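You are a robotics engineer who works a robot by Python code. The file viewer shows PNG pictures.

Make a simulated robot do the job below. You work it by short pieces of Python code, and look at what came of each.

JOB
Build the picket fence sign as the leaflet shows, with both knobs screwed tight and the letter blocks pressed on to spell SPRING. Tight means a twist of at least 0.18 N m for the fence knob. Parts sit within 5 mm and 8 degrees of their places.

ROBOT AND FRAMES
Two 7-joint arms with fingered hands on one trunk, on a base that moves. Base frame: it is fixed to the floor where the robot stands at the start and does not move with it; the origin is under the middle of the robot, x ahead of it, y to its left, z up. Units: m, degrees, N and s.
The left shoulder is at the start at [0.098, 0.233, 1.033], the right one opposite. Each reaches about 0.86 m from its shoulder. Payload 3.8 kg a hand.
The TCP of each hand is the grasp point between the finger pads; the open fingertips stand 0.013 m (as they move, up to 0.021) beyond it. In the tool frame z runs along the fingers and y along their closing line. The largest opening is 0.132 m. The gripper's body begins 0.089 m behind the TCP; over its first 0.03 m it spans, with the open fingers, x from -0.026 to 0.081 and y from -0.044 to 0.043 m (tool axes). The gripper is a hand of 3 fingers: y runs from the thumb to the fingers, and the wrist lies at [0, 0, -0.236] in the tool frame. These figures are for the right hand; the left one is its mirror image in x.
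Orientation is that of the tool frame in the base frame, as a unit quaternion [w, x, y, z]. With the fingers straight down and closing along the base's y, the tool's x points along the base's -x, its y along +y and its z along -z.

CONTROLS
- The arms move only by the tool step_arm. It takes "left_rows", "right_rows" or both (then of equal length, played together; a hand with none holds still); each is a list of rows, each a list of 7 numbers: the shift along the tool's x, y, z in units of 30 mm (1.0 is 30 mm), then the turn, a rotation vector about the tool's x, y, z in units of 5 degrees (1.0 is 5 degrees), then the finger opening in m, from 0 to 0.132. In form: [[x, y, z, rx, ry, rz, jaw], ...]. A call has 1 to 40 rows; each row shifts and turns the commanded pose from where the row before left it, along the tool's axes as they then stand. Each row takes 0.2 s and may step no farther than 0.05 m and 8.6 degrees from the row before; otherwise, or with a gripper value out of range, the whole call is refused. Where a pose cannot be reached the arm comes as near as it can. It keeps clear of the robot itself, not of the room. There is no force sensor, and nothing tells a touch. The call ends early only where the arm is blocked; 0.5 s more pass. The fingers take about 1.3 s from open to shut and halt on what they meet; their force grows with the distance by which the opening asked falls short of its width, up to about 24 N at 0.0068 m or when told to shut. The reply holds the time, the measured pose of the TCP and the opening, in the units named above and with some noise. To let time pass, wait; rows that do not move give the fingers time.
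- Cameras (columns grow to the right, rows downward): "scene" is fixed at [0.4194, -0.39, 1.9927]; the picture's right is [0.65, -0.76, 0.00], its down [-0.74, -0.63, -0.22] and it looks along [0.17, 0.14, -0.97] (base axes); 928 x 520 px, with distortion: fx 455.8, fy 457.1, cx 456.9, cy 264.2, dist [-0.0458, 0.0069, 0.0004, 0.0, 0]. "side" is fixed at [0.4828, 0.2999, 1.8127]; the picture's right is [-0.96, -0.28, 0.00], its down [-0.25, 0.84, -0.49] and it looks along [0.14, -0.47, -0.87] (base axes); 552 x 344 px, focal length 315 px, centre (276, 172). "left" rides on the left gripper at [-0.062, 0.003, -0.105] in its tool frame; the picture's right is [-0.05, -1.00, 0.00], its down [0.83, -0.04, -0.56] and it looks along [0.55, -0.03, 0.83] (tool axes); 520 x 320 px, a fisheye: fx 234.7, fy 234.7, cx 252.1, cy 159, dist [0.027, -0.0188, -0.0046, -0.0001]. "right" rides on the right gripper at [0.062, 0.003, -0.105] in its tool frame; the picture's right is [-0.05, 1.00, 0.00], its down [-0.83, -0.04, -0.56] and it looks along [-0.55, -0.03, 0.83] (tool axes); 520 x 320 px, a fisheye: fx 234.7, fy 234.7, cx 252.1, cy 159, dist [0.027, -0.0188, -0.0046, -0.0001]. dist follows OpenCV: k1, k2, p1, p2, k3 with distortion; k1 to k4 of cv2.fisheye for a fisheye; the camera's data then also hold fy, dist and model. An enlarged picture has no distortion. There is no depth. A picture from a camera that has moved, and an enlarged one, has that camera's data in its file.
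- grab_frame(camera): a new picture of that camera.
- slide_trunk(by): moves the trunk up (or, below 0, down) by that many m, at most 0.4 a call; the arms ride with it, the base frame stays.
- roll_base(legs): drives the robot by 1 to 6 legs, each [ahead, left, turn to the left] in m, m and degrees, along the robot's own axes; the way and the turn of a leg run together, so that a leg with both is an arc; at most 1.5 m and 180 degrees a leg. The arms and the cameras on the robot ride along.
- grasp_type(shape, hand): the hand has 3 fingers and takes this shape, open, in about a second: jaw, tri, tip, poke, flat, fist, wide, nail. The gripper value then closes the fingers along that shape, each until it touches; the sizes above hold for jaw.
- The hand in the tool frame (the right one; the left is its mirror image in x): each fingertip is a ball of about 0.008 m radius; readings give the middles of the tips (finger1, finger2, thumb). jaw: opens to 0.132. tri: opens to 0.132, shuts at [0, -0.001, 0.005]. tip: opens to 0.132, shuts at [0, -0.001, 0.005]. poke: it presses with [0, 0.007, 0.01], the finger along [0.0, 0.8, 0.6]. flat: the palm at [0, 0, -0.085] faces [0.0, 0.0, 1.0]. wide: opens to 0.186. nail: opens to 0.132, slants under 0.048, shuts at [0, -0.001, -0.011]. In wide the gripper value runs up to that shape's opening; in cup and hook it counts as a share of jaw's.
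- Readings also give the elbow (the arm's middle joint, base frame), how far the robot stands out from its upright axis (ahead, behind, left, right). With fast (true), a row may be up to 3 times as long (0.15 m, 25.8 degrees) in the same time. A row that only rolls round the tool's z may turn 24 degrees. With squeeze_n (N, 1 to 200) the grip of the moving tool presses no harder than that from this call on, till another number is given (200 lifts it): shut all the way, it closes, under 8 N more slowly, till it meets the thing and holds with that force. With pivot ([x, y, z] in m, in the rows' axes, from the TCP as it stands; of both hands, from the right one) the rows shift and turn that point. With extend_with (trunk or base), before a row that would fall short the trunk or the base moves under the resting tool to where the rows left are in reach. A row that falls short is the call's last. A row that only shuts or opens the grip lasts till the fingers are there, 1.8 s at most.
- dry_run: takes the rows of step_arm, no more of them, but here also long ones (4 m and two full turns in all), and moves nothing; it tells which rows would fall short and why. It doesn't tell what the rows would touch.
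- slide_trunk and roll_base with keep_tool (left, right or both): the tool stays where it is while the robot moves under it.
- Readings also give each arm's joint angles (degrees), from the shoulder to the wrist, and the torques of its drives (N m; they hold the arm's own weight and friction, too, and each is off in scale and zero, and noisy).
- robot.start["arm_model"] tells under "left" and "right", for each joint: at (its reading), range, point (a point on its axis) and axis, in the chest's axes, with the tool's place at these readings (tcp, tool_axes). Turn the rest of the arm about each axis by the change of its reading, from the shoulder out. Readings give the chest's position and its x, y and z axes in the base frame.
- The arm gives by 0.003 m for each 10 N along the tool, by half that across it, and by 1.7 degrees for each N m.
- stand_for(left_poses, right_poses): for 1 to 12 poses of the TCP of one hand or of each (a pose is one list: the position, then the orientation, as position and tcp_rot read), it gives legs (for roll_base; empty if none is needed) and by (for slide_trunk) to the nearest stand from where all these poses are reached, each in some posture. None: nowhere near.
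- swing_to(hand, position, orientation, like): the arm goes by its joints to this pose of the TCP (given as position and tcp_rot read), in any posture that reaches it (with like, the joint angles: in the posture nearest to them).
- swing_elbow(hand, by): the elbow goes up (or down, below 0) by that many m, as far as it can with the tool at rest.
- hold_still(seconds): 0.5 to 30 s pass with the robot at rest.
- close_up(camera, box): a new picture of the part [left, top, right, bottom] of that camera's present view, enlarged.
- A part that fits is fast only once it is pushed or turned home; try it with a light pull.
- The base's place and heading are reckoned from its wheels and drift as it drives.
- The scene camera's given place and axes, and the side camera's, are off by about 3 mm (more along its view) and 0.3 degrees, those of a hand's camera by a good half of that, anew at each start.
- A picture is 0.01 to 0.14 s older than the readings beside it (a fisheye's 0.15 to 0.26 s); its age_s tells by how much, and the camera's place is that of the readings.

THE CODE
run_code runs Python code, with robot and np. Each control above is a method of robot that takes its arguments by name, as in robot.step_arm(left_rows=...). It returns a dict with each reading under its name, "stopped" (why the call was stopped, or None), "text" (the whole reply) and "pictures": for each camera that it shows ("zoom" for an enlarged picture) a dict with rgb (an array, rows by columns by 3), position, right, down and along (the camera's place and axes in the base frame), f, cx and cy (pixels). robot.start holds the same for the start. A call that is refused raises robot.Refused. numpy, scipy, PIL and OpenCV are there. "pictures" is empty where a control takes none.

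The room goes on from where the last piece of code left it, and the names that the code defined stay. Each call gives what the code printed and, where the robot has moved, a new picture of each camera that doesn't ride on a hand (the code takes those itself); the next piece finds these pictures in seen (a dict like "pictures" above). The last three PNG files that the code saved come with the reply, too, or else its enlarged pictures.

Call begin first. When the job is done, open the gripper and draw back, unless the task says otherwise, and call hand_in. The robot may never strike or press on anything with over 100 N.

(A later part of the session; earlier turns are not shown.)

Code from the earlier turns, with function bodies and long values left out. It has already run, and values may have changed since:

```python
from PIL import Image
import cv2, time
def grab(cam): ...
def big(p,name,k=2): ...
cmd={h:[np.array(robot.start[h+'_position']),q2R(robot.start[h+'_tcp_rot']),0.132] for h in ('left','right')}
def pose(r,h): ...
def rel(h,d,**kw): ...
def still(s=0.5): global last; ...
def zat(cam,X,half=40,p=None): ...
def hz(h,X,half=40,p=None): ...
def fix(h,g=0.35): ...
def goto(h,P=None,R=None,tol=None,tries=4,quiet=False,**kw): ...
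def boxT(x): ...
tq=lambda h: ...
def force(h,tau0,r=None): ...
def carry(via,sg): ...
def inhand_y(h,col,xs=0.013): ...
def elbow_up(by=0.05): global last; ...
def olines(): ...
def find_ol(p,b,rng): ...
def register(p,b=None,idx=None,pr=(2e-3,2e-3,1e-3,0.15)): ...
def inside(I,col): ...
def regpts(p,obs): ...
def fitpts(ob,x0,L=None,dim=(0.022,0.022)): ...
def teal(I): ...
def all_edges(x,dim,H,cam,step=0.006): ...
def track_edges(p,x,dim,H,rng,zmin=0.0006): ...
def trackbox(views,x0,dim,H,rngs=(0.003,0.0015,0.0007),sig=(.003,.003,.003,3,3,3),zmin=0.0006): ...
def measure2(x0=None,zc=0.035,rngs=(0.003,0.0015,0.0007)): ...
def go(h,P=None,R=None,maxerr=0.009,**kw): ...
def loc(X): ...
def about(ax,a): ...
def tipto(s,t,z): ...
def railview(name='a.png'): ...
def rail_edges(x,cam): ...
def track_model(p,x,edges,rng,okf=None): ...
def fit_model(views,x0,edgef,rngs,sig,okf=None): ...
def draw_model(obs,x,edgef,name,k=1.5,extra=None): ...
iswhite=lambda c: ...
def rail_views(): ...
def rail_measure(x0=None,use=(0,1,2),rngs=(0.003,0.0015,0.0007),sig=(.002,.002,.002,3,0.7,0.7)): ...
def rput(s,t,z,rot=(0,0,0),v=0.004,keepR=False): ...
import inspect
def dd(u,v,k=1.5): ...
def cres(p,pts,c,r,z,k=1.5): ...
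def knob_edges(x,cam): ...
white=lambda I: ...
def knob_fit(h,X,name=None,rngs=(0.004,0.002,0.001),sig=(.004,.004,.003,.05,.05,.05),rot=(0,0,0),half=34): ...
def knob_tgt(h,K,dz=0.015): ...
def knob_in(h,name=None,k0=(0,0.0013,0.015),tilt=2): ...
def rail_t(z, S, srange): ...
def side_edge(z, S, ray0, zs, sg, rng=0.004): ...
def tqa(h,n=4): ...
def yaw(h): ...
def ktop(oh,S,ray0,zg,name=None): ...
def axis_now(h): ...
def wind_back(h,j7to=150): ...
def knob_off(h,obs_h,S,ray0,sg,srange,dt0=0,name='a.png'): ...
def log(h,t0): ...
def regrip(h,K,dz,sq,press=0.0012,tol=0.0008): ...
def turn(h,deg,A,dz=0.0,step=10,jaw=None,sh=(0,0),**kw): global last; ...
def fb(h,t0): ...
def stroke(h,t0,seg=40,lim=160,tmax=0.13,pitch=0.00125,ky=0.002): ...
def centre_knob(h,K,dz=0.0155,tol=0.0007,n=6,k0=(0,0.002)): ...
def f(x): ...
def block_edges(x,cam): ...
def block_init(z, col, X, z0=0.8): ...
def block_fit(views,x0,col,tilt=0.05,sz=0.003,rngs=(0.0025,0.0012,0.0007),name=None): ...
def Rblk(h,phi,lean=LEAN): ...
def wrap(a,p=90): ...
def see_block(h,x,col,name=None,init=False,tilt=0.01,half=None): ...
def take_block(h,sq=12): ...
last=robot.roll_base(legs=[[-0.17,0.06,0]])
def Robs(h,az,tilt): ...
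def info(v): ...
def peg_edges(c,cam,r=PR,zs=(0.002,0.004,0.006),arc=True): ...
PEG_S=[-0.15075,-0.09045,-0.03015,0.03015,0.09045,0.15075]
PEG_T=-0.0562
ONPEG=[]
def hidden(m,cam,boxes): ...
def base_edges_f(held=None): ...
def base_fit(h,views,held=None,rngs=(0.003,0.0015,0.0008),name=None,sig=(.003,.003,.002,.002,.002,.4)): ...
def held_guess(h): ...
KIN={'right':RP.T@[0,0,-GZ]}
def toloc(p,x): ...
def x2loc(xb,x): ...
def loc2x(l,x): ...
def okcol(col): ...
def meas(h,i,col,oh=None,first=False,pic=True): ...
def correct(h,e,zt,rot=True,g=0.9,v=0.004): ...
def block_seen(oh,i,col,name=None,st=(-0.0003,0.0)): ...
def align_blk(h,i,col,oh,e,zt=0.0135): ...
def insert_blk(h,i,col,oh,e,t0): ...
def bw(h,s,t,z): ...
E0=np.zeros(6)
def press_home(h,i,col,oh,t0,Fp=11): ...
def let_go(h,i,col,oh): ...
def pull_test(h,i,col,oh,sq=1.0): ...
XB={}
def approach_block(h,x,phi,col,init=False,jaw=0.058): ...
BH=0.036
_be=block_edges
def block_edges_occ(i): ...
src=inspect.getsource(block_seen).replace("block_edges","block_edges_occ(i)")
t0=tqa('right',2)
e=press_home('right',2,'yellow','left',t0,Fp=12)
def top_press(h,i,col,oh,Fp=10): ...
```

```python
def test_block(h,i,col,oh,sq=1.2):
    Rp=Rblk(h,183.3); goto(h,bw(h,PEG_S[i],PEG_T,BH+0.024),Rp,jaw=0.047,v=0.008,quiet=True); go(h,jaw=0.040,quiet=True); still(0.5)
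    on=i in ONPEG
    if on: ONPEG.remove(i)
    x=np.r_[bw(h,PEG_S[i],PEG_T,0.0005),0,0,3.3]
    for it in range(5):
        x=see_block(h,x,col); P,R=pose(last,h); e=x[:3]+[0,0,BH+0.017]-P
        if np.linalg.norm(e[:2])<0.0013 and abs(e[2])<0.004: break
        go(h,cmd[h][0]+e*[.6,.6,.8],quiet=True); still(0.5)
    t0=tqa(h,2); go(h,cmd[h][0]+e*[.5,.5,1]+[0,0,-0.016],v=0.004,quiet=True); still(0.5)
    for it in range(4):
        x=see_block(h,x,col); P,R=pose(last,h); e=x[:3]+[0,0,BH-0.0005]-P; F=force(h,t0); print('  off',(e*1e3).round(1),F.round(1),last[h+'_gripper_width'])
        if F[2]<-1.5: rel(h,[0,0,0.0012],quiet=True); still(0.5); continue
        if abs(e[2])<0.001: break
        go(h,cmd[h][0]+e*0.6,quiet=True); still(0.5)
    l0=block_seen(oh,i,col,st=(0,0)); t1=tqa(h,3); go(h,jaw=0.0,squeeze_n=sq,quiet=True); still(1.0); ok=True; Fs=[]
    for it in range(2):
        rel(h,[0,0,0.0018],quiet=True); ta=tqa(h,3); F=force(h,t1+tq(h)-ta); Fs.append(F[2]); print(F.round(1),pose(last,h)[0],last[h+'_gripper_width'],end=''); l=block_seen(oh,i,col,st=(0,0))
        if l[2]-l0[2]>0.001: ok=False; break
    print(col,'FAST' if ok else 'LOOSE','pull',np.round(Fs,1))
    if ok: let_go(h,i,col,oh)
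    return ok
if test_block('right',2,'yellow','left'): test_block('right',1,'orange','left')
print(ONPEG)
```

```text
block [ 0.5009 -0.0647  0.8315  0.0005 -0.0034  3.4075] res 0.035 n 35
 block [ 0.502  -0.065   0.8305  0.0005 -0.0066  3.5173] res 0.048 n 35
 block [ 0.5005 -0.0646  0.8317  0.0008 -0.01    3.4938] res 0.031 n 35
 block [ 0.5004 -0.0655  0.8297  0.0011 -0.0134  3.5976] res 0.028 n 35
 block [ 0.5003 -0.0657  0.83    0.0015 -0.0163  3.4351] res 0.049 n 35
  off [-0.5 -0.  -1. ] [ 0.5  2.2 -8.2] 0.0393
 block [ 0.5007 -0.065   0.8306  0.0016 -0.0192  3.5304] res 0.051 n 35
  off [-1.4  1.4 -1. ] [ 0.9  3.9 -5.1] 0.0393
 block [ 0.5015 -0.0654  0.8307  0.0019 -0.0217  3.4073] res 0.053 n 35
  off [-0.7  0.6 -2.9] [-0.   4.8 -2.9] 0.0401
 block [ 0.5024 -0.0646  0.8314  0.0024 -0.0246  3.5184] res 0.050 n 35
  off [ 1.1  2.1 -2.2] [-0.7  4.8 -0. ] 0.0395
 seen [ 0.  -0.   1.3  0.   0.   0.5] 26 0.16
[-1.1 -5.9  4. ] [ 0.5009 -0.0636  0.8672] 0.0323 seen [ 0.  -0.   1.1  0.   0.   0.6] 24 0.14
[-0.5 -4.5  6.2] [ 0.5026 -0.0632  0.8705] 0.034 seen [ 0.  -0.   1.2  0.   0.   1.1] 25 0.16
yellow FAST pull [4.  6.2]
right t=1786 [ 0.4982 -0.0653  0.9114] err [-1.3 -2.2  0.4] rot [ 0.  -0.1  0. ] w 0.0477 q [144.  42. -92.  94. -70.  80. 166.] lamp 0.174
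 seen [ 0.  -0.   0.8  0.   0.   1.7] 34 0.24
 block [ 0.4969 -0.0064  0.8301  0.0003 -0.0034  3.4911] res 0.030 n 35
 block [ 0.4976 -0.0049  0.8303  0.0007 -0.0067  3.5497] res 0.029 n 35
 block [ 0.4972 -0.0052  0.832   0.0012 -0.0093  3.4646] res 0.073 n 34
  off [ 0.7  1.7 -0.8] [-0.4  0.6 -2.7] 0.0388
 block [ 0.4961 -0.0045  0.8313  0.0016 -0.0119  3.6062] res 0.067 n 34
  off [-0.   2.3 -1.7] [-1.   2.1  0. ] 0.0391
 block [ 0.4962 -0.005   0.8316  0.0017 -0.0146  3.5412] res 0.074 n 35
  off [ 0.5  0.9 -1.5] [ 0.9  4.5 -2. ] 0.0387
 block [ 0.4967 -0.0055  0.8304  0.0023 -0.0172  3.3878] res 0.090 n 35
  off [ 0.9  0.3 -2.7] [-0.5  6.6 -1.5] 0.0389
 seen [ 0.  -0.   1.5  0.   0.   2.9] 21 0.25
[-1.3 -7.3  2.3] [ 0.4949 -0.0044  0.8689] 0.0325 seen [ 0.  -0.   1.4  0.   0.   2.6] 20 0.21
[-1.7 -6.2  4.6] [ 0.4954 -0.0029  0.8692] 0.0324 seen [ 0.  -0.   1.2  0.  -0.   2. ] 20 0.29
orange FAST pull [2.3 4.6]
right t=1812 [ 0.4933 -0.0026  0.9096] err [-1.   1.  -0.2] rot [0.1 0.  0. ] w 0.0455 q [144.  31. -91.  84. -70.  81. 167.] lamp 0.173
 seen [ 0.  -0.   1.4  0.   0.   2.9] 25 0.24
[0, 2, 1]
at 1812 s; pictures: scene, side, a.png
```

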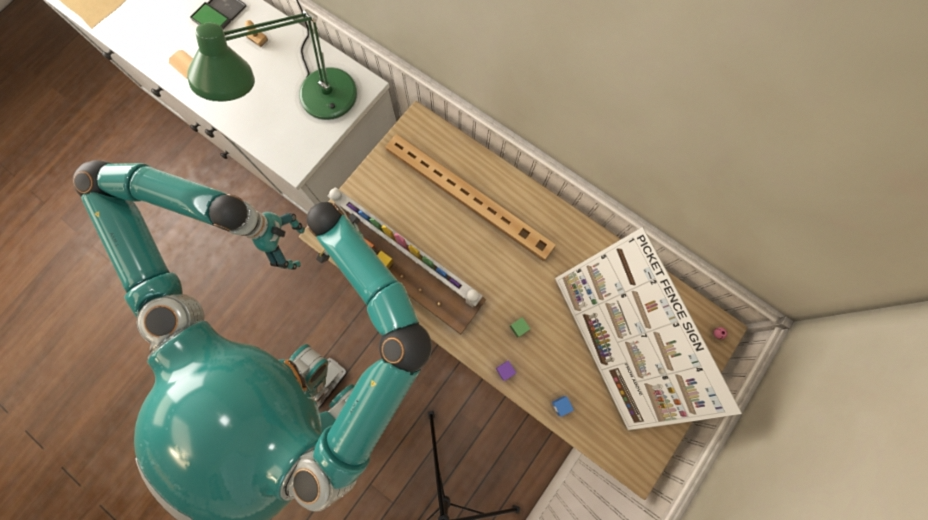

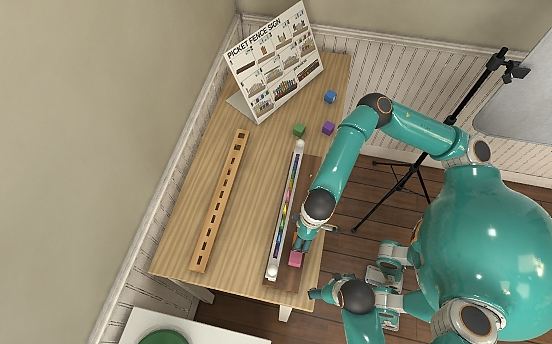

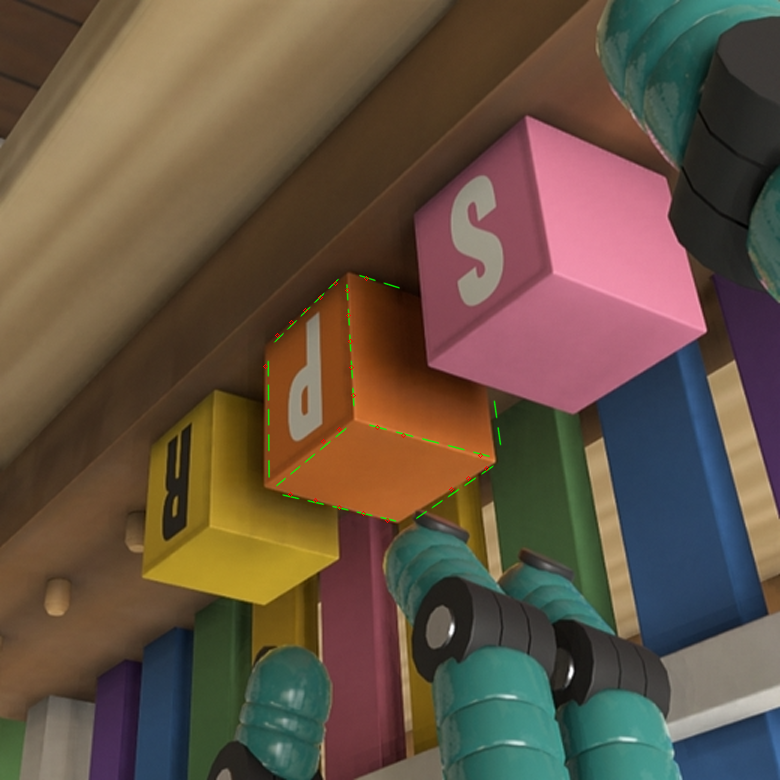

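```python
GZ=BH+0.0003
goto('right',[0.485,-0.06,0.94],Rblk('right',190),v=0.012)
goto('right',[0.49,-0.36,0.96],Rblk('right',200),v=0.02)
goto('right',[0.58,-0.44,0.95],Rblk('right',250),v=0.02)
goto('left',[0.385,0.06,0.90],Robs('left',125,15),v=0.012,w=4,jaw=0.07)
xg,phig=approach_block('right',np.array([0.603,-0.441,0.799,0,0,-16.7]),253.3,'green',init=True)
```

```text
right t=1814 [ 0.4837 -0.0591  0.9388] err [-1.3  0.9 -1.2] rot [ 0.  0. -0.] w 0.0455 q [145.  42. -89.  94. -69.  83. 161.] lamp 0.173
right t=1818 [ 0.4873 -0.363   0.9624] err [-2.7 -3.   2.4] rot [-0.4 -0.1 -0.2] w 0.0455 q [140.  90. -88. 110. -70.  91. 121.] lamp 0.173
right t=1821 [ 0.5794 -0.4391  0.9512] err [-0.6  0.9  1.2] rot [ 0.2 -0.  -0.1] w 0.0455 q [131.  83. -87.  79. -70.  94.  46.] lamp 0.173
left t=1823 [0.3853 0.059  0.9003] err [ 0.3 -1.   0.3] rot [-0.1  0.2 -0.1] w 0.0697 q [124.  87. -71. 140. -75.  75. 117.] lamp 0.154
right t=1825 [ 0.6035 -0.4401  0.8857] err [0.5 0.9 1.7] rot [ 0.1  0.2 -0.1] w 0.0563 q [124.  79. -89.  76. -71.  86.  39.] lamp 0.155
 block [  0.6047  -0.4402   0.7996   0.0021   0.0008 -16.6552] res 0.074 n 26
right t=1827 [ 0.605  -0.4395  0.8576] err [0.3 0.7 0. ] rot [-0.3 -0.2 -0.2] w 0.0563 q [122.  79. -89.  77. -72.  83.  40.] lamp 0.154
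 block [  0.6039  -0.441    0.7992   0.0044   0.0007 -16.497 ] res 0.065 n 29
 block [  0.605   -0.4413   0.7993   0.0061   0.0007 -16.4299] res 0.064 n 32
  off [ 0.4 -2.9  0.9] yaw 0.1
 block [  0.6036  -0.4409   0.7985   0.0077   0.0005 -16.3664] res 0.072 n 31
  off [0.8 2.1 0. ] yaw 0.1
 block [  0.6037  -0.4407   0.7984   0.0096   0.0001 -16.3735] res 0.072 n 33
  off [-0.1  2.7  0.4] yaw 0.1
 block [  0.6045  -0.441    0.7991   0.011   -0.     -16.5248] res 0.053 n 31
  off [-0.1 -2.9 -0.4] yaw -0.0
 block [  0.604   -0.4416   0.7978   0.0132  -0.0001 -16.3607] res 0.067 n 35
  off [1.3 0.3 1.9] yaw 0.1
 block [  0.6044  -0.4405   0.7998   0.0144   0.     -16.5141] res 0.054 n 30
  off [-1.1 -0.5 -2.6] yaw -0.0
 block [  0.6053  -0.4405   0.7983   0.0162  -0.0003 -16.4096] res 0.058 n 33
  off [-1.2 -1.   1.4] yaw 0.1
 block [  0.6043  -0.4414   0.7989   0.018   -0.0006 -16.3939] res 0.055 n 32
  off [ 0.7  0.1 -1.5] yaw 0.1
at 1836 s; pictures: scene, side, a.png
```

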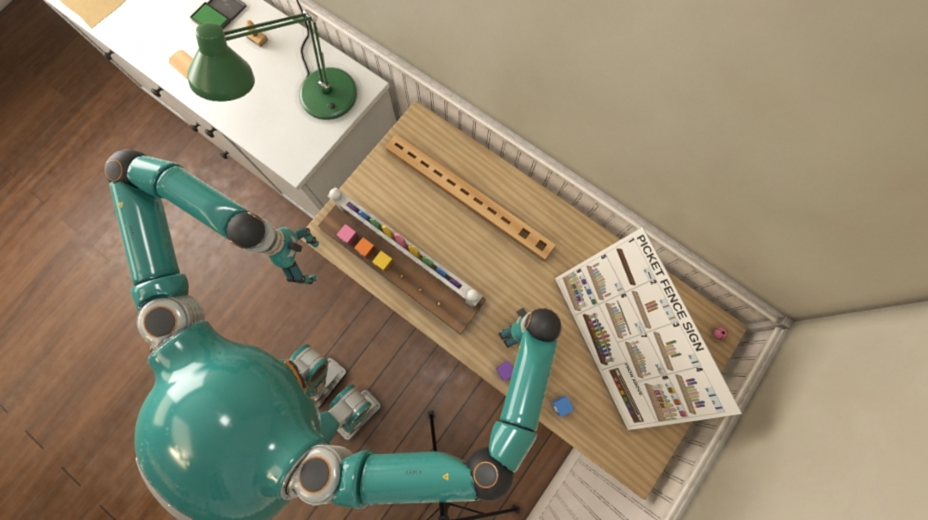

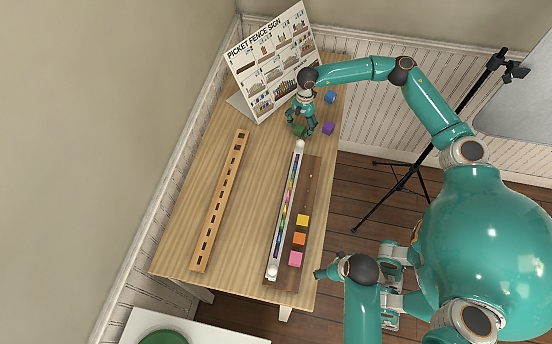

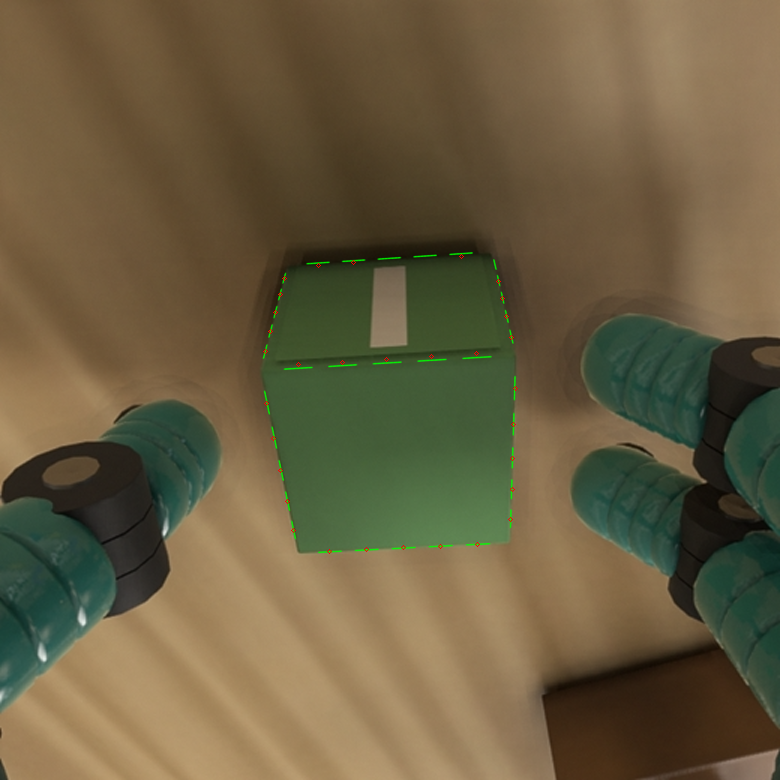

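```python
print(xg,phig,GZ,E0,KIN['right'],ONPEG,XB)
print(pose(last,'right')[0],cmd['right'][0],last['right_gripper_width'])
p=grab('right'); Image.fromarray(cv2.resize(p['rgb'],None,fx=2,fy=2,interpolation=cv2.INTER_CUBIC)).save('a.png')
p=grab('side'); Image.fromarray(cv2.resize(p['rgb'],None,fx=2,fy=2,interpolation=cv2.INTER_CUBIC)).save('b.png')
```

```text
[  0.6043  -0.4414   0.7989   0.018   -0.0006 -16.3939] 253.50298596632513 0.0363 [0. 0. 0. 0. 0. 0.] [0.0039 0.0019 0.0332] [0, 2, 1] {'yellow': array([ 0.5111, -0.5539,  0.7962, -0.0009, -0.0026, -8.7763]), 'yellowz': {'position': array([ 0.4127, -0.5584,  1.0158]), 'right': array([-0.0207,  0.9998,  0.0028]), 'down': array([0.7643, 0.014 , 0.6447]), 'along': array([ 0.6445,  0.0155, -0.7644]), 'f': 753.3, 'cx': 268.6, 'cy': 478.2, 'age_s': 0.237, 'rgb': array([[[76, 52, 34],
        [77, 53, 35],
        [75, 51, 33],
        ...,
        [71, 48, 32],
        [72, 49, 34],
        [71, 48, 33]],

       [[75, 53, 34],
        [73, 51, 32],
        [74, 52, 33],
        ...,
        [71, 48, 32],
        [70, 48, 32],
        [70, 47, 32]],

       [[74, 52, 34],
        [74, 52, 33],
        [73, 51, 32],
        ...,
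        [72, 49, 33],
        [71, 48, 33],
        [70, 47, 33]],

       ...,

       [[42, 40, 36],
        [42, 40, 36],
        [42, 39, 35],
        ...,
        [16, 38, 30],
        [16, 29, 23],
        [18, 23, 18]],

       [[43, 42, 37],
        [42, 40, 36],
        [43, 40, 36],
        ...,
        [15, 36, 29],
        [16, 28, 23],
        [18, 22, 18]],

       [[40, 38, 34],
        [43, 41, 36],
        [42, 40, 35],
        ...,
        [14, 34, 28],
        [15, 26, 21],
        [20, 22, 19]]], shape=(520, 520, 3), dtype=uint8), 'hand': 'right'}, 'purple': array([  0.4977,  -0.4861,   0.7966,  -0.0005,  -0.0044, -25.0731]), 'purplez': {'position': array([ 0.4127, -0.5584,  1.0158]), 'right': array([-0.0207,  0.9998,  0.0028]), 'down': array([0.7643, 0.014 , 0.6447]), 'along': array([ 0.6445,  0.0155, -0.7644]), 'f': 653.9, 'cx': -0.2, 'cy': 514.2, 'age_s': 0.237, 'rgb': array([[[ 86,  64,  48],
        [ 85,  63,  48],
        [ 85,  63,  48],
        ...,
        [107,  86,  72],
        [107,  85,  71],
        [107,  84,  70]],

       [[ 87,  64,  49],
        [ 87,  65,  50],
        [ 87,  64,  49],
        ...,
        [108,  86,  73],
        [108,  86,  73],
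        [105,  83,  69]],

       [[ 88,  66,  51],
        [ 87,  65,  50],
        [ 86,  64,  49],
        ...,
        [107,  86,  73],
        [106,  85,  71],
        [106,  84,  70]],

       ...,

       [[149, 120,  83],
        [149, 121,  83],
        [149, 121,  83],
        ...,
        [ 34,  30,  27],
        [ 33,  29,  26],
        [ 35,  31,  26]],

       [[147, 119,  81],
        [149, 120,  82],
        [149, 120,  82],
        ...,
        [ 33,  30,  26],
        [ 33,  30,  26],
        [ 32,  29,  25]],

       [[147, 119,  80],
        [148, 119,  81],
        [149, 120,  82],
        ...,
        [ 33,  30,  26],
        [ 33,  30,  26],
        [ 32,  29,  26]]], shape=(520, 520, 3), dtype=uint8), 'hand': 'right'}, 'blue': array([  0.523 ,  -0.6459,   0.7972,   0.0002,  -0.0032, -25.8763]), 'bluez': {'position': array([ 0.4127, -0.5584,  1.0158]), 'right': array([-0.0207,  0.9998,  0.0028]), 'down': array([0.7643, 0.014 , 0.6447]), 'along': array([ 0.6445,  0.0155, -0.7644]), 'f': 629.1, 'cx': 576.4, 'cy': 426.4, 'age_s': 0.237, 'rgb': array([[[156, 142, 126],
        [156, 141, 126],
        [156, 141, 127],
        ...,
        [ 76,  49,  30],
        [ 77,  51,  30],
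        [ 76,  50,  28]],

       [[155, 140, 125],
        [155, 141, 126],
        [154, 140, 125],
        ...,
        [ 77,  51,  31],
        [ 77,  51,  30],
        [ 75,  49,  28]],

       [[155, 141, 125],
        [154, 140, 124],
        [154, 140, 124],
        ...,
        [ 77,  51,  31],
        [ 77,  51,  30],
        [ 75,  49,  28]],

       ...,

       [[ 72,  51,  36],
        [ 72,  52,  36],
        [ 74,  53,  37],
        ...,
        [144, 117,  80],
        [143, 116,  79],
        [146, 118,  81]],

       [[ 74,  52,  37],
        [ 73,  52,  36],
        [ 73,  52,  36],
        ...,
        [142, 115,  79],
        [143, 116,  79],
        [143, 117,  80]],

       [[ 73,  52,  35],
        [ 73,  51,  34],
        [ 73,  51,  34],
        ...,
        [141, 113,  78],
        [141, 113,  78],
        [140, 114,  79]]], shape=(520, 520, 3), dtype=uint8), 'hand': 'right'}}
[ 0.6047 -0.4407  0.8338] [ 0.6054 -0.4412  0.8355] 0.0563
at 1836 s; pictures: a.png, b.png
```

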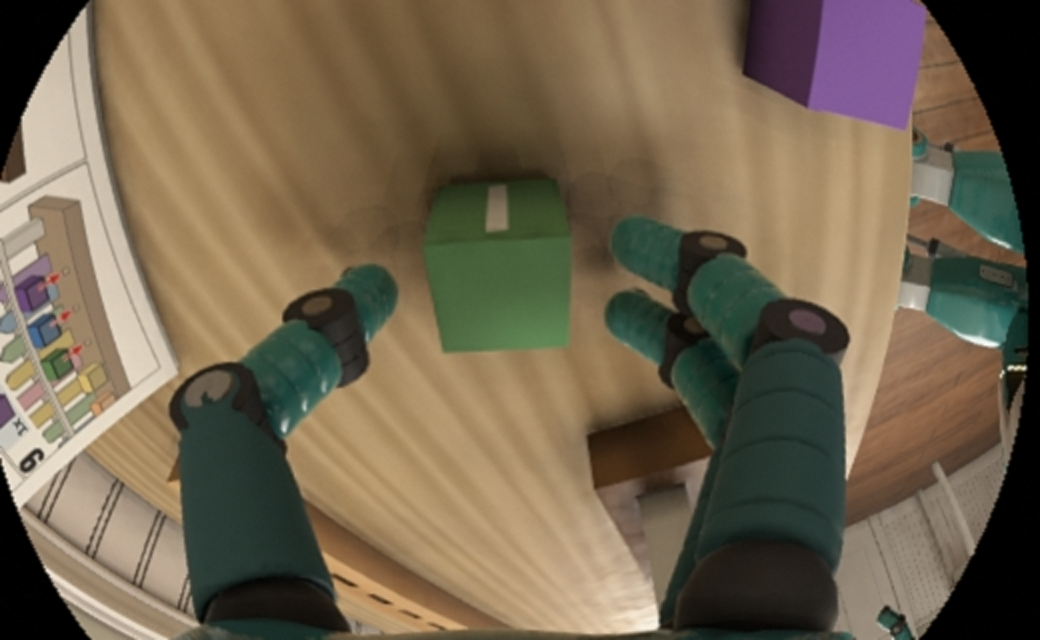

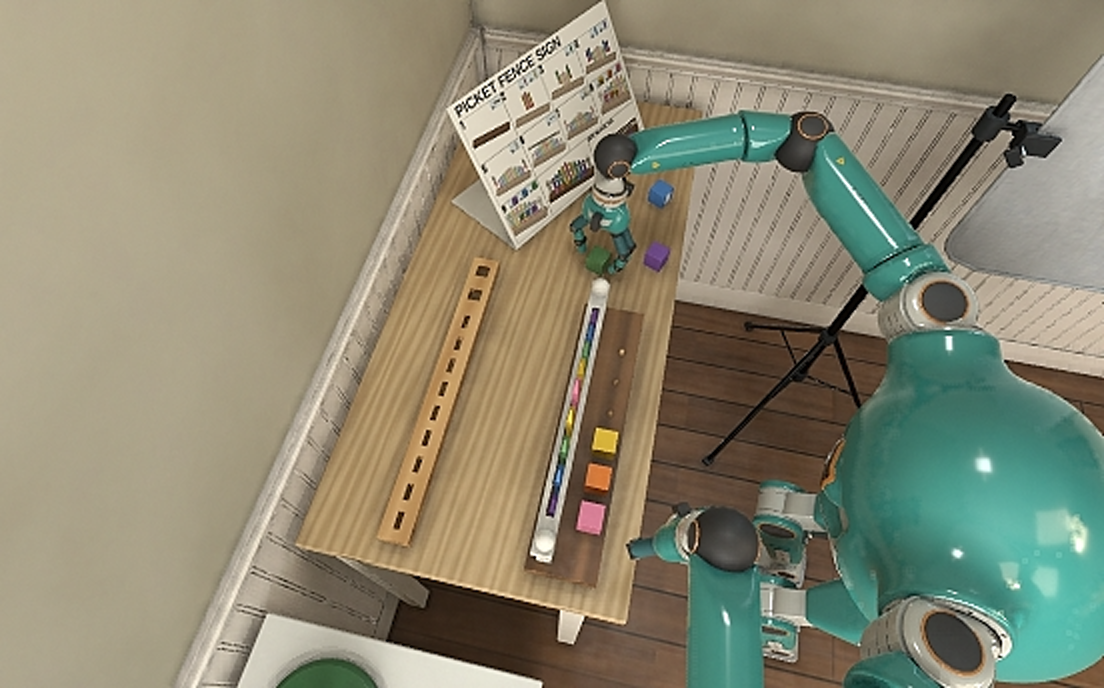

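```python
h='right'
for i in range(4):
    xg=see_block(h,xg,'green'); P,R=pose(last,h); e=xg[:3]+[0,0,GZ]-P; k=R.T@e; print('  off',(k*1e3).round(1),'yaw',round(wrap(xg[5]-phig),1))
    if abs(k[0])<0.0013 and abs(k[1])<0.002 and abs(k[2])<0.0008: break
    go(h,cmd[h][0]+e*0.7,quiet=True); still(0.5)
take_block('right',sq=16); KIN['right']=Rblk('right',phig).T@[0,0,-GZ]
print(KIN['right'])
P=cmd[h][0].copy(); P[2]=0.90
goto(h,P,v=0.012)
p=grab('right'); Image.fromarray(cv2.resize(p['rgb'],None,fx=2,fy=2,interpolation=cv2.INTER_CUBIC)).save('a.png')
```

```text
block [  0.6044  -0.4413   0.7989   0.02    -0.001  -16.2883] res 0.070 n 33
  off [ 0.5  0.2 -1.4] yaw 0.2
 block [  0.6029  -0.441    0.7981   0.0215  -0.0011 -16.4047] res 0.065 n 31
  off [2.3 1.4 1. ] yaw 0.1
 block [  0.6051  -0.4404   0.7986   0.0226  -0.0012 -16.3901] res 0.062 n 31
  off [-1.1  1.4  0.9] yaw 0.1
 block [  0.6058  -0.4417   0.7985   0.0243  -0.0013 -16.4445] res 0.066 n 32
  off [ 0.3 -2.1 -1.2] yaw 0.1
w 0.0318 0.0318 [ 0.1 -0.  -0.4] [[0.012, 0.0248, 0.0048], [-0.012, 0.0244, 0.0046], [0.0001, -0.0233, 0.0042]]
[0.0038 0.     0.0361]
right t=1845 [ 0.6035 -0.4411  0.9004] err [-0.8  1.3  0.4] rot [-0.2  0.2 -0. ] w 0.0318 q [125.  79. -86.  74. -71.  89.  39.] lamp 0.154
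at 1845 s; pictures: scene, side, a.png
```

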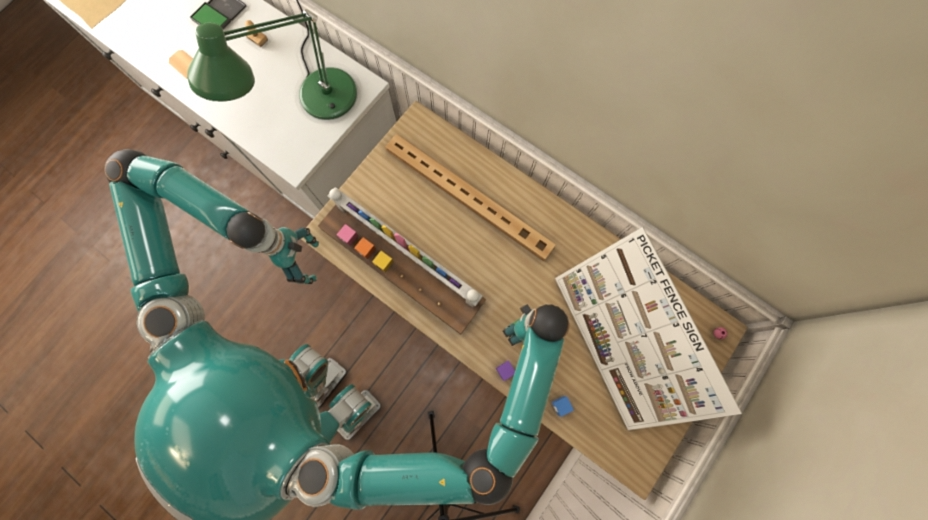

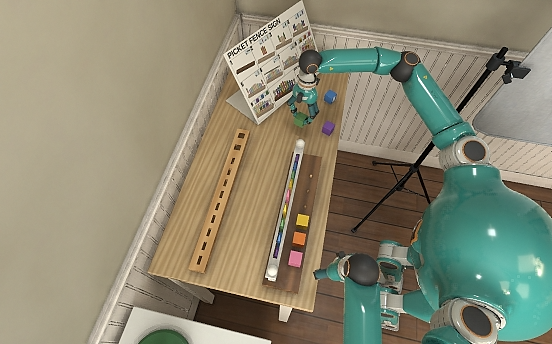

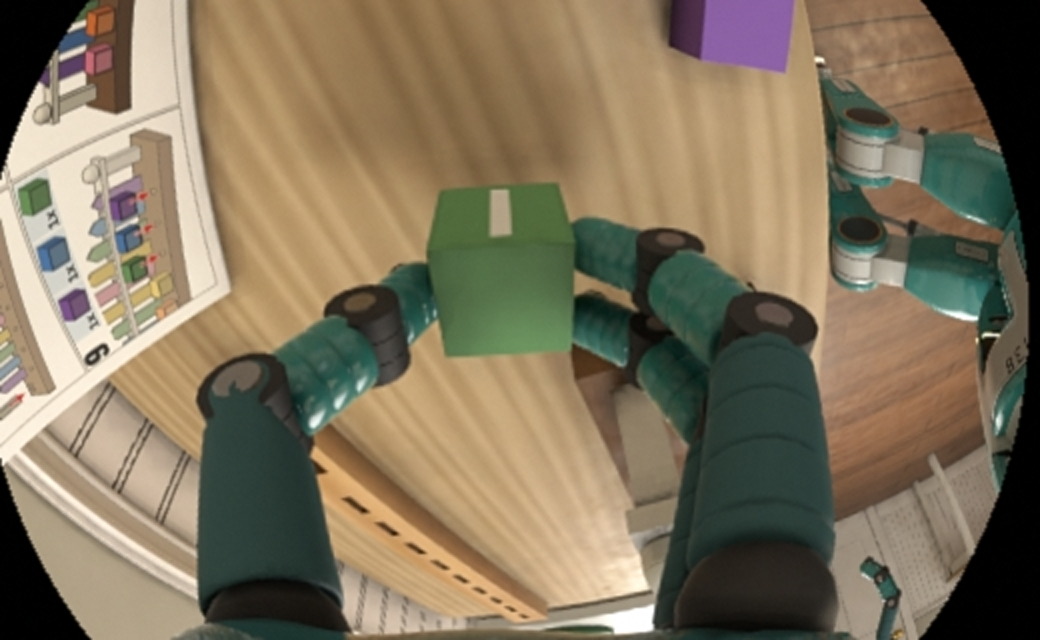

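```python
h='right'; i=3; col='green'
RP=Rblk('right',183.3)
P=cmd[h][0].copy(); P[2]=0.945
goto(h,P,v=0.015,quiet=True)
goto(h,[0.50,-0.41,0.945],RP,v=0.02,w=7)
goto(h,bw(h,0.27,PEG_T-0.012,0.10),RP,v=0.02)
goto(h,bw(h,PEG_S[i]+0.01,PEG_T-0.006,0.10),RP,v=0.02)
goto(h,bw(h,PEG_S[i]+0.005,PEG_T,GZ+0.035),RP,v=0.01)
e=meas('right',i,col,'left',first=True)
```

```text
right t=1850 [ 0.5014 -0.4108  0.9442] err [ 1.4 -0.8 -0.8] rot [ 0.1  0.3 -0.1] w 0.0304 q [138.  94. -90. 107. -73.  91. 129.] lamp 0.153
right t=1851 [ 0.5041 -0.3628  0.9303] err [-0.2  0.7 -1.4] rot [ 0.1  0.3 -0.1] w 0.0304 q [137.  88. -90. 109. -73.  88. 137.] lamp 0.153
right t=1855 [ 0.4965 -0.1346  0.9318] err [-1.1 -0.9  0.1] rot [ 0.3 -0.2 -0.1] w 0.0304 q [142.  54. -88. 102. -71.  84. 163.] lamp 0.154
right t=1856 [ 0.5025 -0.1262  0.9017] err [-0.8  2.2 -1.3] rot [-0.3 -0.4 -0.1] w 0.0304 q [139.  52. -90. 102. -75.  82. 164.] lamp 0.154
 own   [ 1.4 -1.1 35.3  0.9 -0.4  0. ] n 31 46 res 0.02 0.04
 both  [ 1.3 -1.6 36.5  1.2 -0.1  0.1] n [32, 27] 52 res 0.07 0.05
at 1856 s; pictures: scene, side, b.png, a.png, c.png
```

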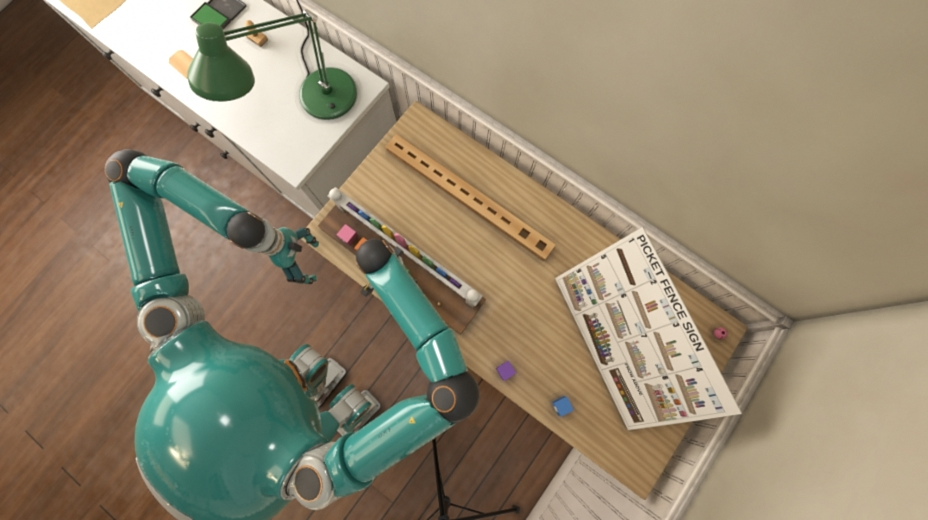

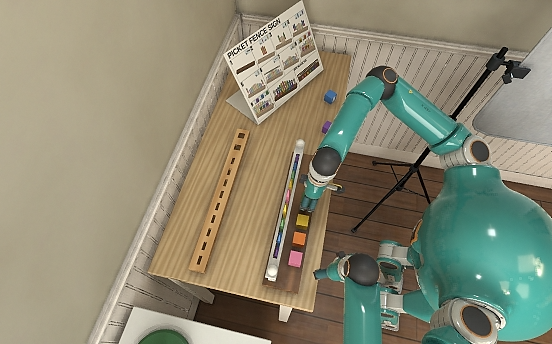

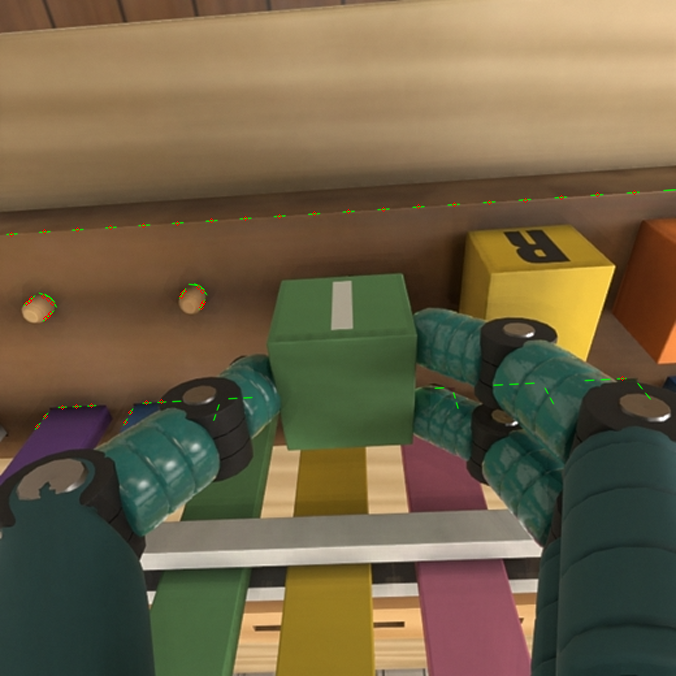

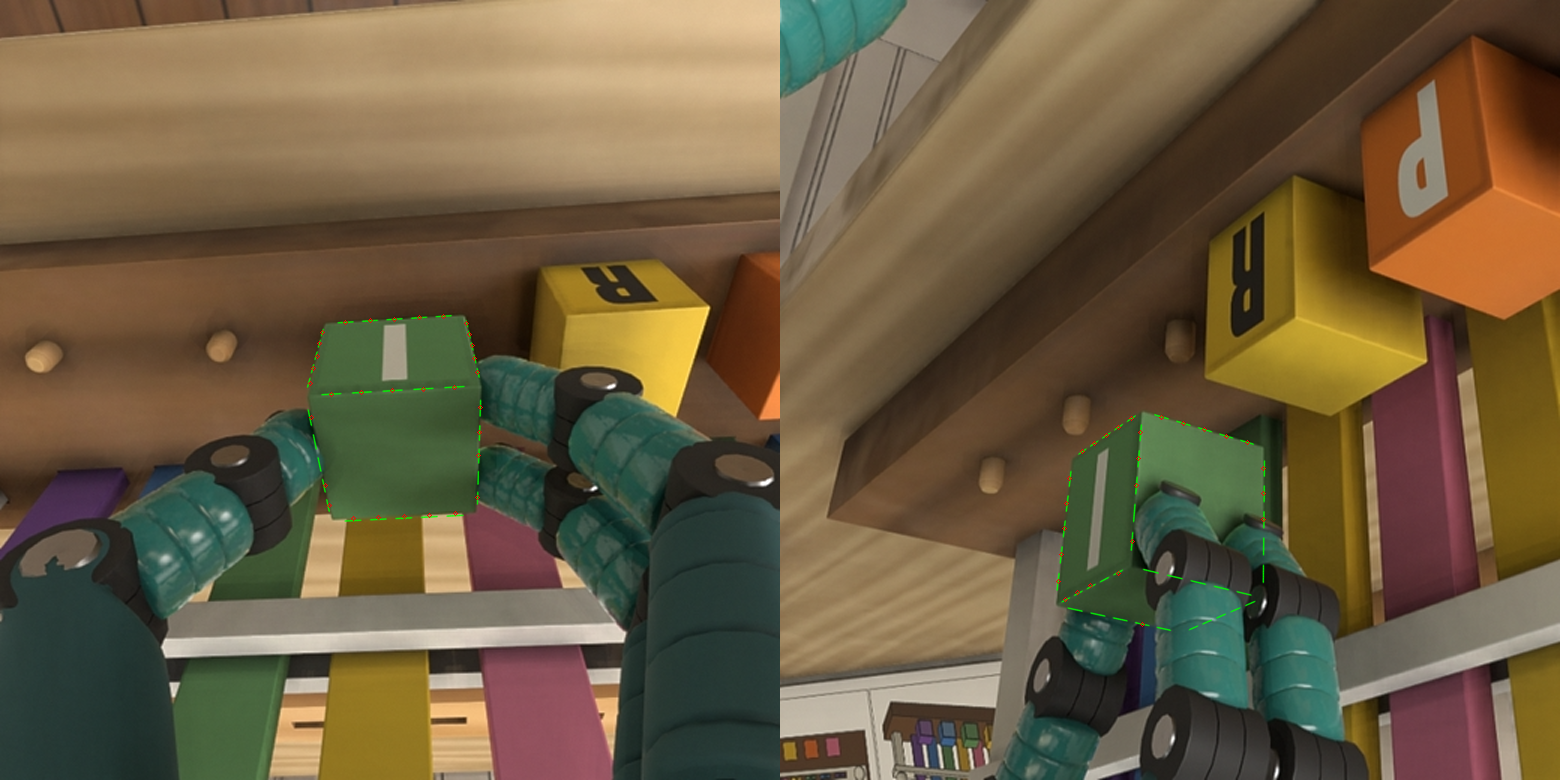

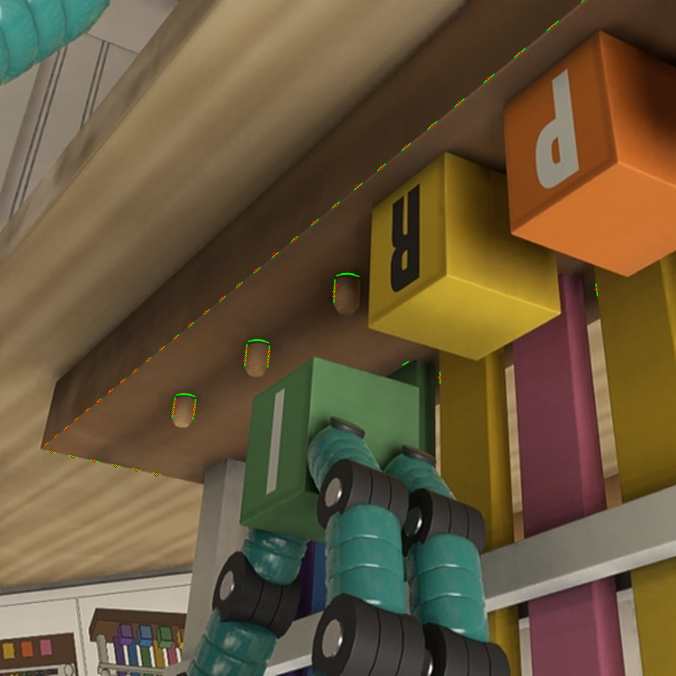

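```python
correct('right',e,0.02); e=meas('right',i,col,'left',pic=False)
e=align_blk('right',i,col,'left',e)
t0=tqa('right',2)
e=insert_blk('right',i,col,'left',e,t0)
print(e,force('right',t0))
z=hz('left',bw('left',PEG_S[i],PEG_T,0.025),35); big(z,'b.png',1.5)
```

```text
own   [ 1.5  0.7 18.2 -0.6 -0.   0.1] n 32 32 res 0.04 0.01
 both  [ 1.5  0.1 20.2  0.   0.4  0.3] n [24, 18] 46 res 0.09 0.05
 own   [ 1.   0.5 12.7 -0.4 -0.1 -0.2] n 32 31 res 0.03 0.06
 both  [ 0.7 -0.  14.1 -0.1  0.4  0.4] n [31, 17] 45 res 0.10 0.06
F [ 0.1 -0.1 -0. ] cz 0.8758 0.0304
 own   [ 0.9  0.5  8.5 -0.4 -0.2 -0.1] n 33 31 res 0.03 0.06
 both  [ 0.9 -0.1  9.1 -0.7 -0.1  0.2] n [31, 9] 45 res 0.08 0.06
F [-0.2 -0.4 -0.7] cz 0.8746 0.0304
 own   [ 0.6  0.4  8.3 -0.4 -0.2 -0.2] n 30 29 res 0.02 0.02
 both  [ 0.4 -0.1  9.4 -0.1  0.   0.3] n [28, 17] 45 res 0.09 0.06
F [-0.  -1.2 -0.6] cz 0.8730 0.0304
 own   [ 0.1  0.3  6.1 -0.3  0.1 -0. ] n 31 28 res 0.02 0.04
 both  [-0.1 -0.2  7.3  0.   0.6  0.4] n [31, 18] 45 res 0.09 0.06
F [-0.7  0.2 -0.2] cz 0.8712 0.0304
 own   [-0.5  0.1  4.2  0.4 -0.3 -0.1] n 32 32 res 0.03 0.06
 both  [-0.7 -0.3  5.3  0.5  0.2  0.4] n [31, 19] 46 res 0.09 0.06
F [-0.2 -0.1  0.2] cz 0.8694 0.0304
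 own   [-0.4  0.6  3.1 -0.2 -0.3 -0.3] n 32 29 res 0.03 0.07
 both  [-0.5  0.2  4.  -0.1 -0.1  0.2] n [31, 16] 44 res 0.07 0.06
F [-0.1  0.  -0.1] cz 0.8676 0.0304
 own   [-0.1  1.2  0.3 -0.2 -0.4 -0.1] n 33 27 res 0.04 0.06
 both  [ 0.   0.9  0.6 -0.3 -0.6 -0.5] n [31, 8] 45 res 0.08 0.05
[-0.0001  0.0012  0.0003 -0.2185 -0.3541 -0.1013] [-0.1087  0.0191 -0.134 ]
at 1866 s; pictures: scene, side, b.png
```

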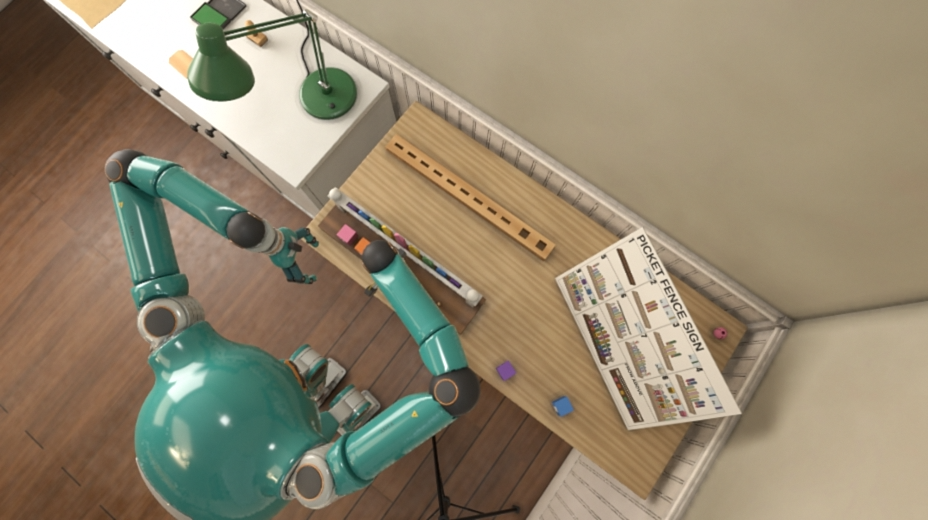

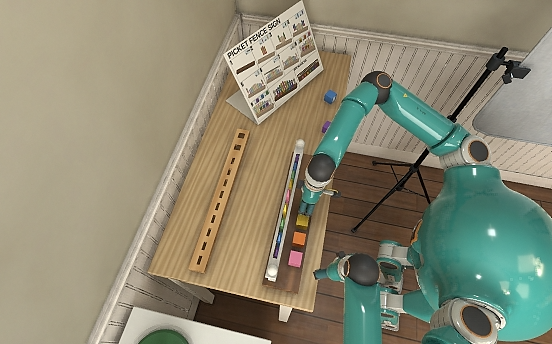

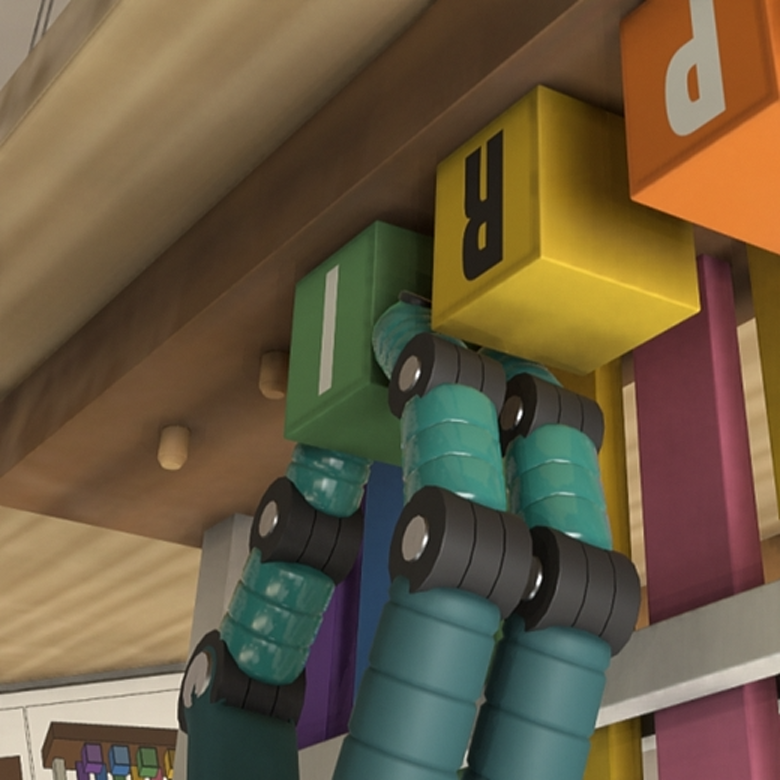

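```python
def press_only(h,i,col,oh,t0,Fp=8):
    for it in range(10):
        F=force(h,t0); rel(h,np.r_[-F[:2]*0.0001,-0.0013],quiet=True,maxerr=0.014); still(0.5); F=force(h,t0)
        print('F',F.round(1),pose(last,h)[0],last[h+'_gripper_width'],end=''); block_seen(oh,i,col,st=(0,0))
        if F[2]<-Fp: break
    z=hz(oh,bw(oh,PEG_S[i],PEG_T,0.025),35); big(z,'b.png',1.5)
    for it in range(8):
        F=force(h,t0)
        if F[2]>-4.5: break
        rel(h,np.r_[-F[:2]*0.0001,min(0.0015,(-F[2]-4)*0.0003+0.0006)],quiet=True,maxerr=0.014); still(0.5)
    print('eased',force(h,t0).round(1),pose(last,h)[0],cmd[h][0],end=''); block_seen(oh,i,col,st=(0,0))
press_only('right',i,col,'left',t0)
```

```text
F [-0.2  0.1 -2. ] [ 0.5061 -0.1251  0.8673] 0.0304 seen [-0.   0.   2.5 -0.  -0.  -0.8] 19 0.27
F [ 0.  -0.2 -4.9] [ 0.506  -0.1256  0.8668] 0.0304 seen [-0.  0.  2. -0. -0. -0.] 21 0.23
F [ 0.3  0.3 -6.5] [ 0.5055 -0.1252  0.8665] 0.0302 seen [-0.   0.   1.8 -0.  -0.  -0.1] 21 0.31
F [-1.1 -0.6 -9.2] [ 0.5054 -0.1252  0.8663] 0.0302 seen [-0.   0.   1.9 -0.  -0.  -0.5] 21 0.13
eased [ 2.1  1.3 -1.9] [ 0.506 -0.125  0.867] [ 0.5049 -0.1239  0.8667] seen [-0.   0.   2.5 -0.  -0.  -0.2] 17 0.15
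at 1873 s; pictures: scene, side, b.png
```

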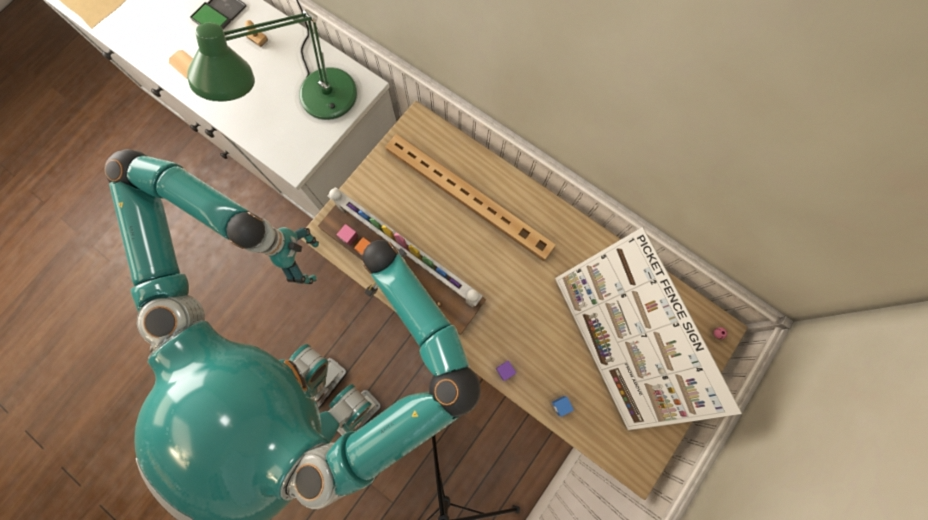

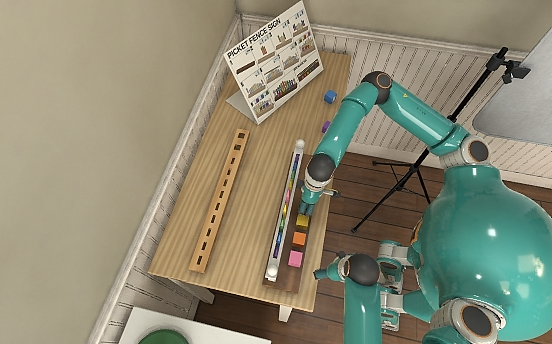

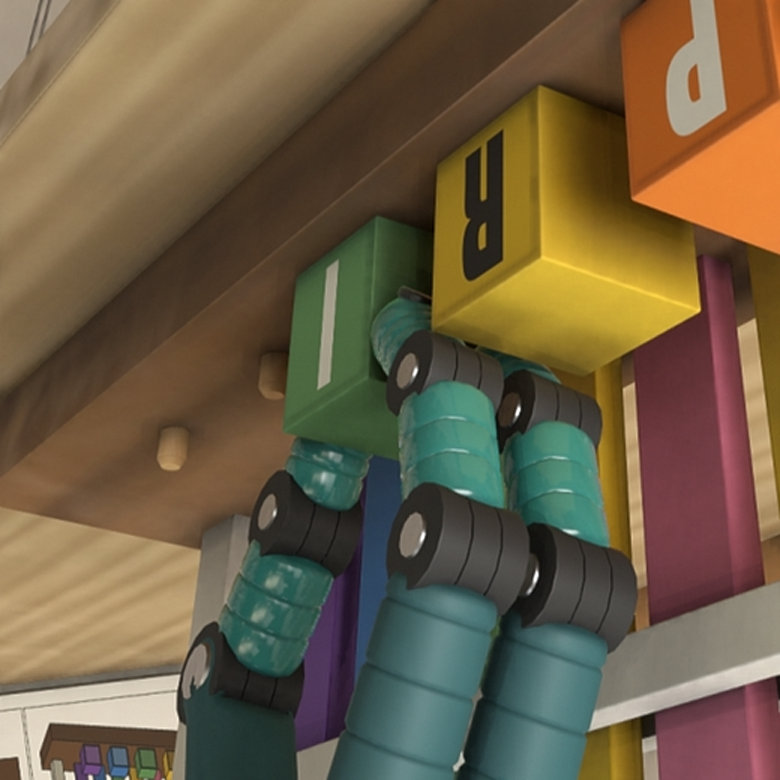

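```python
e=meas('right',i,col,'left',pic=True)
z=hz('left',bw('left',PEG_S[i]-0.02,PEG_T-0.01,0.02),18); big(z,'b.png',1.5)
print(block_seen('left',2,'yellow',st=(0,0)))
print(last['right_fingertips'])
```

```text
own   [ 0.   0.7  0.7 -1.  -0.  -0.3] n 30 30 res 0.04 0.04
 both  [-0.1  0.1  1.8 -1.7  0.2  0.3] n [25, 21] 46 res 0.05 0.06
 seen [-0.   0.   0.1 -0.  -0.   0.1] 35 0.17
[-0.0302 -0.0562  0.0001 -0.0005 -0.0035  0.1054]
[[0.0114, 0.0237, 0.0051], [-0.0118, 0.0231, 0.0046], [0.0, -0.0248, 0.0046]]
at 1873 s; pictures: a.png, c.png, b.png
```

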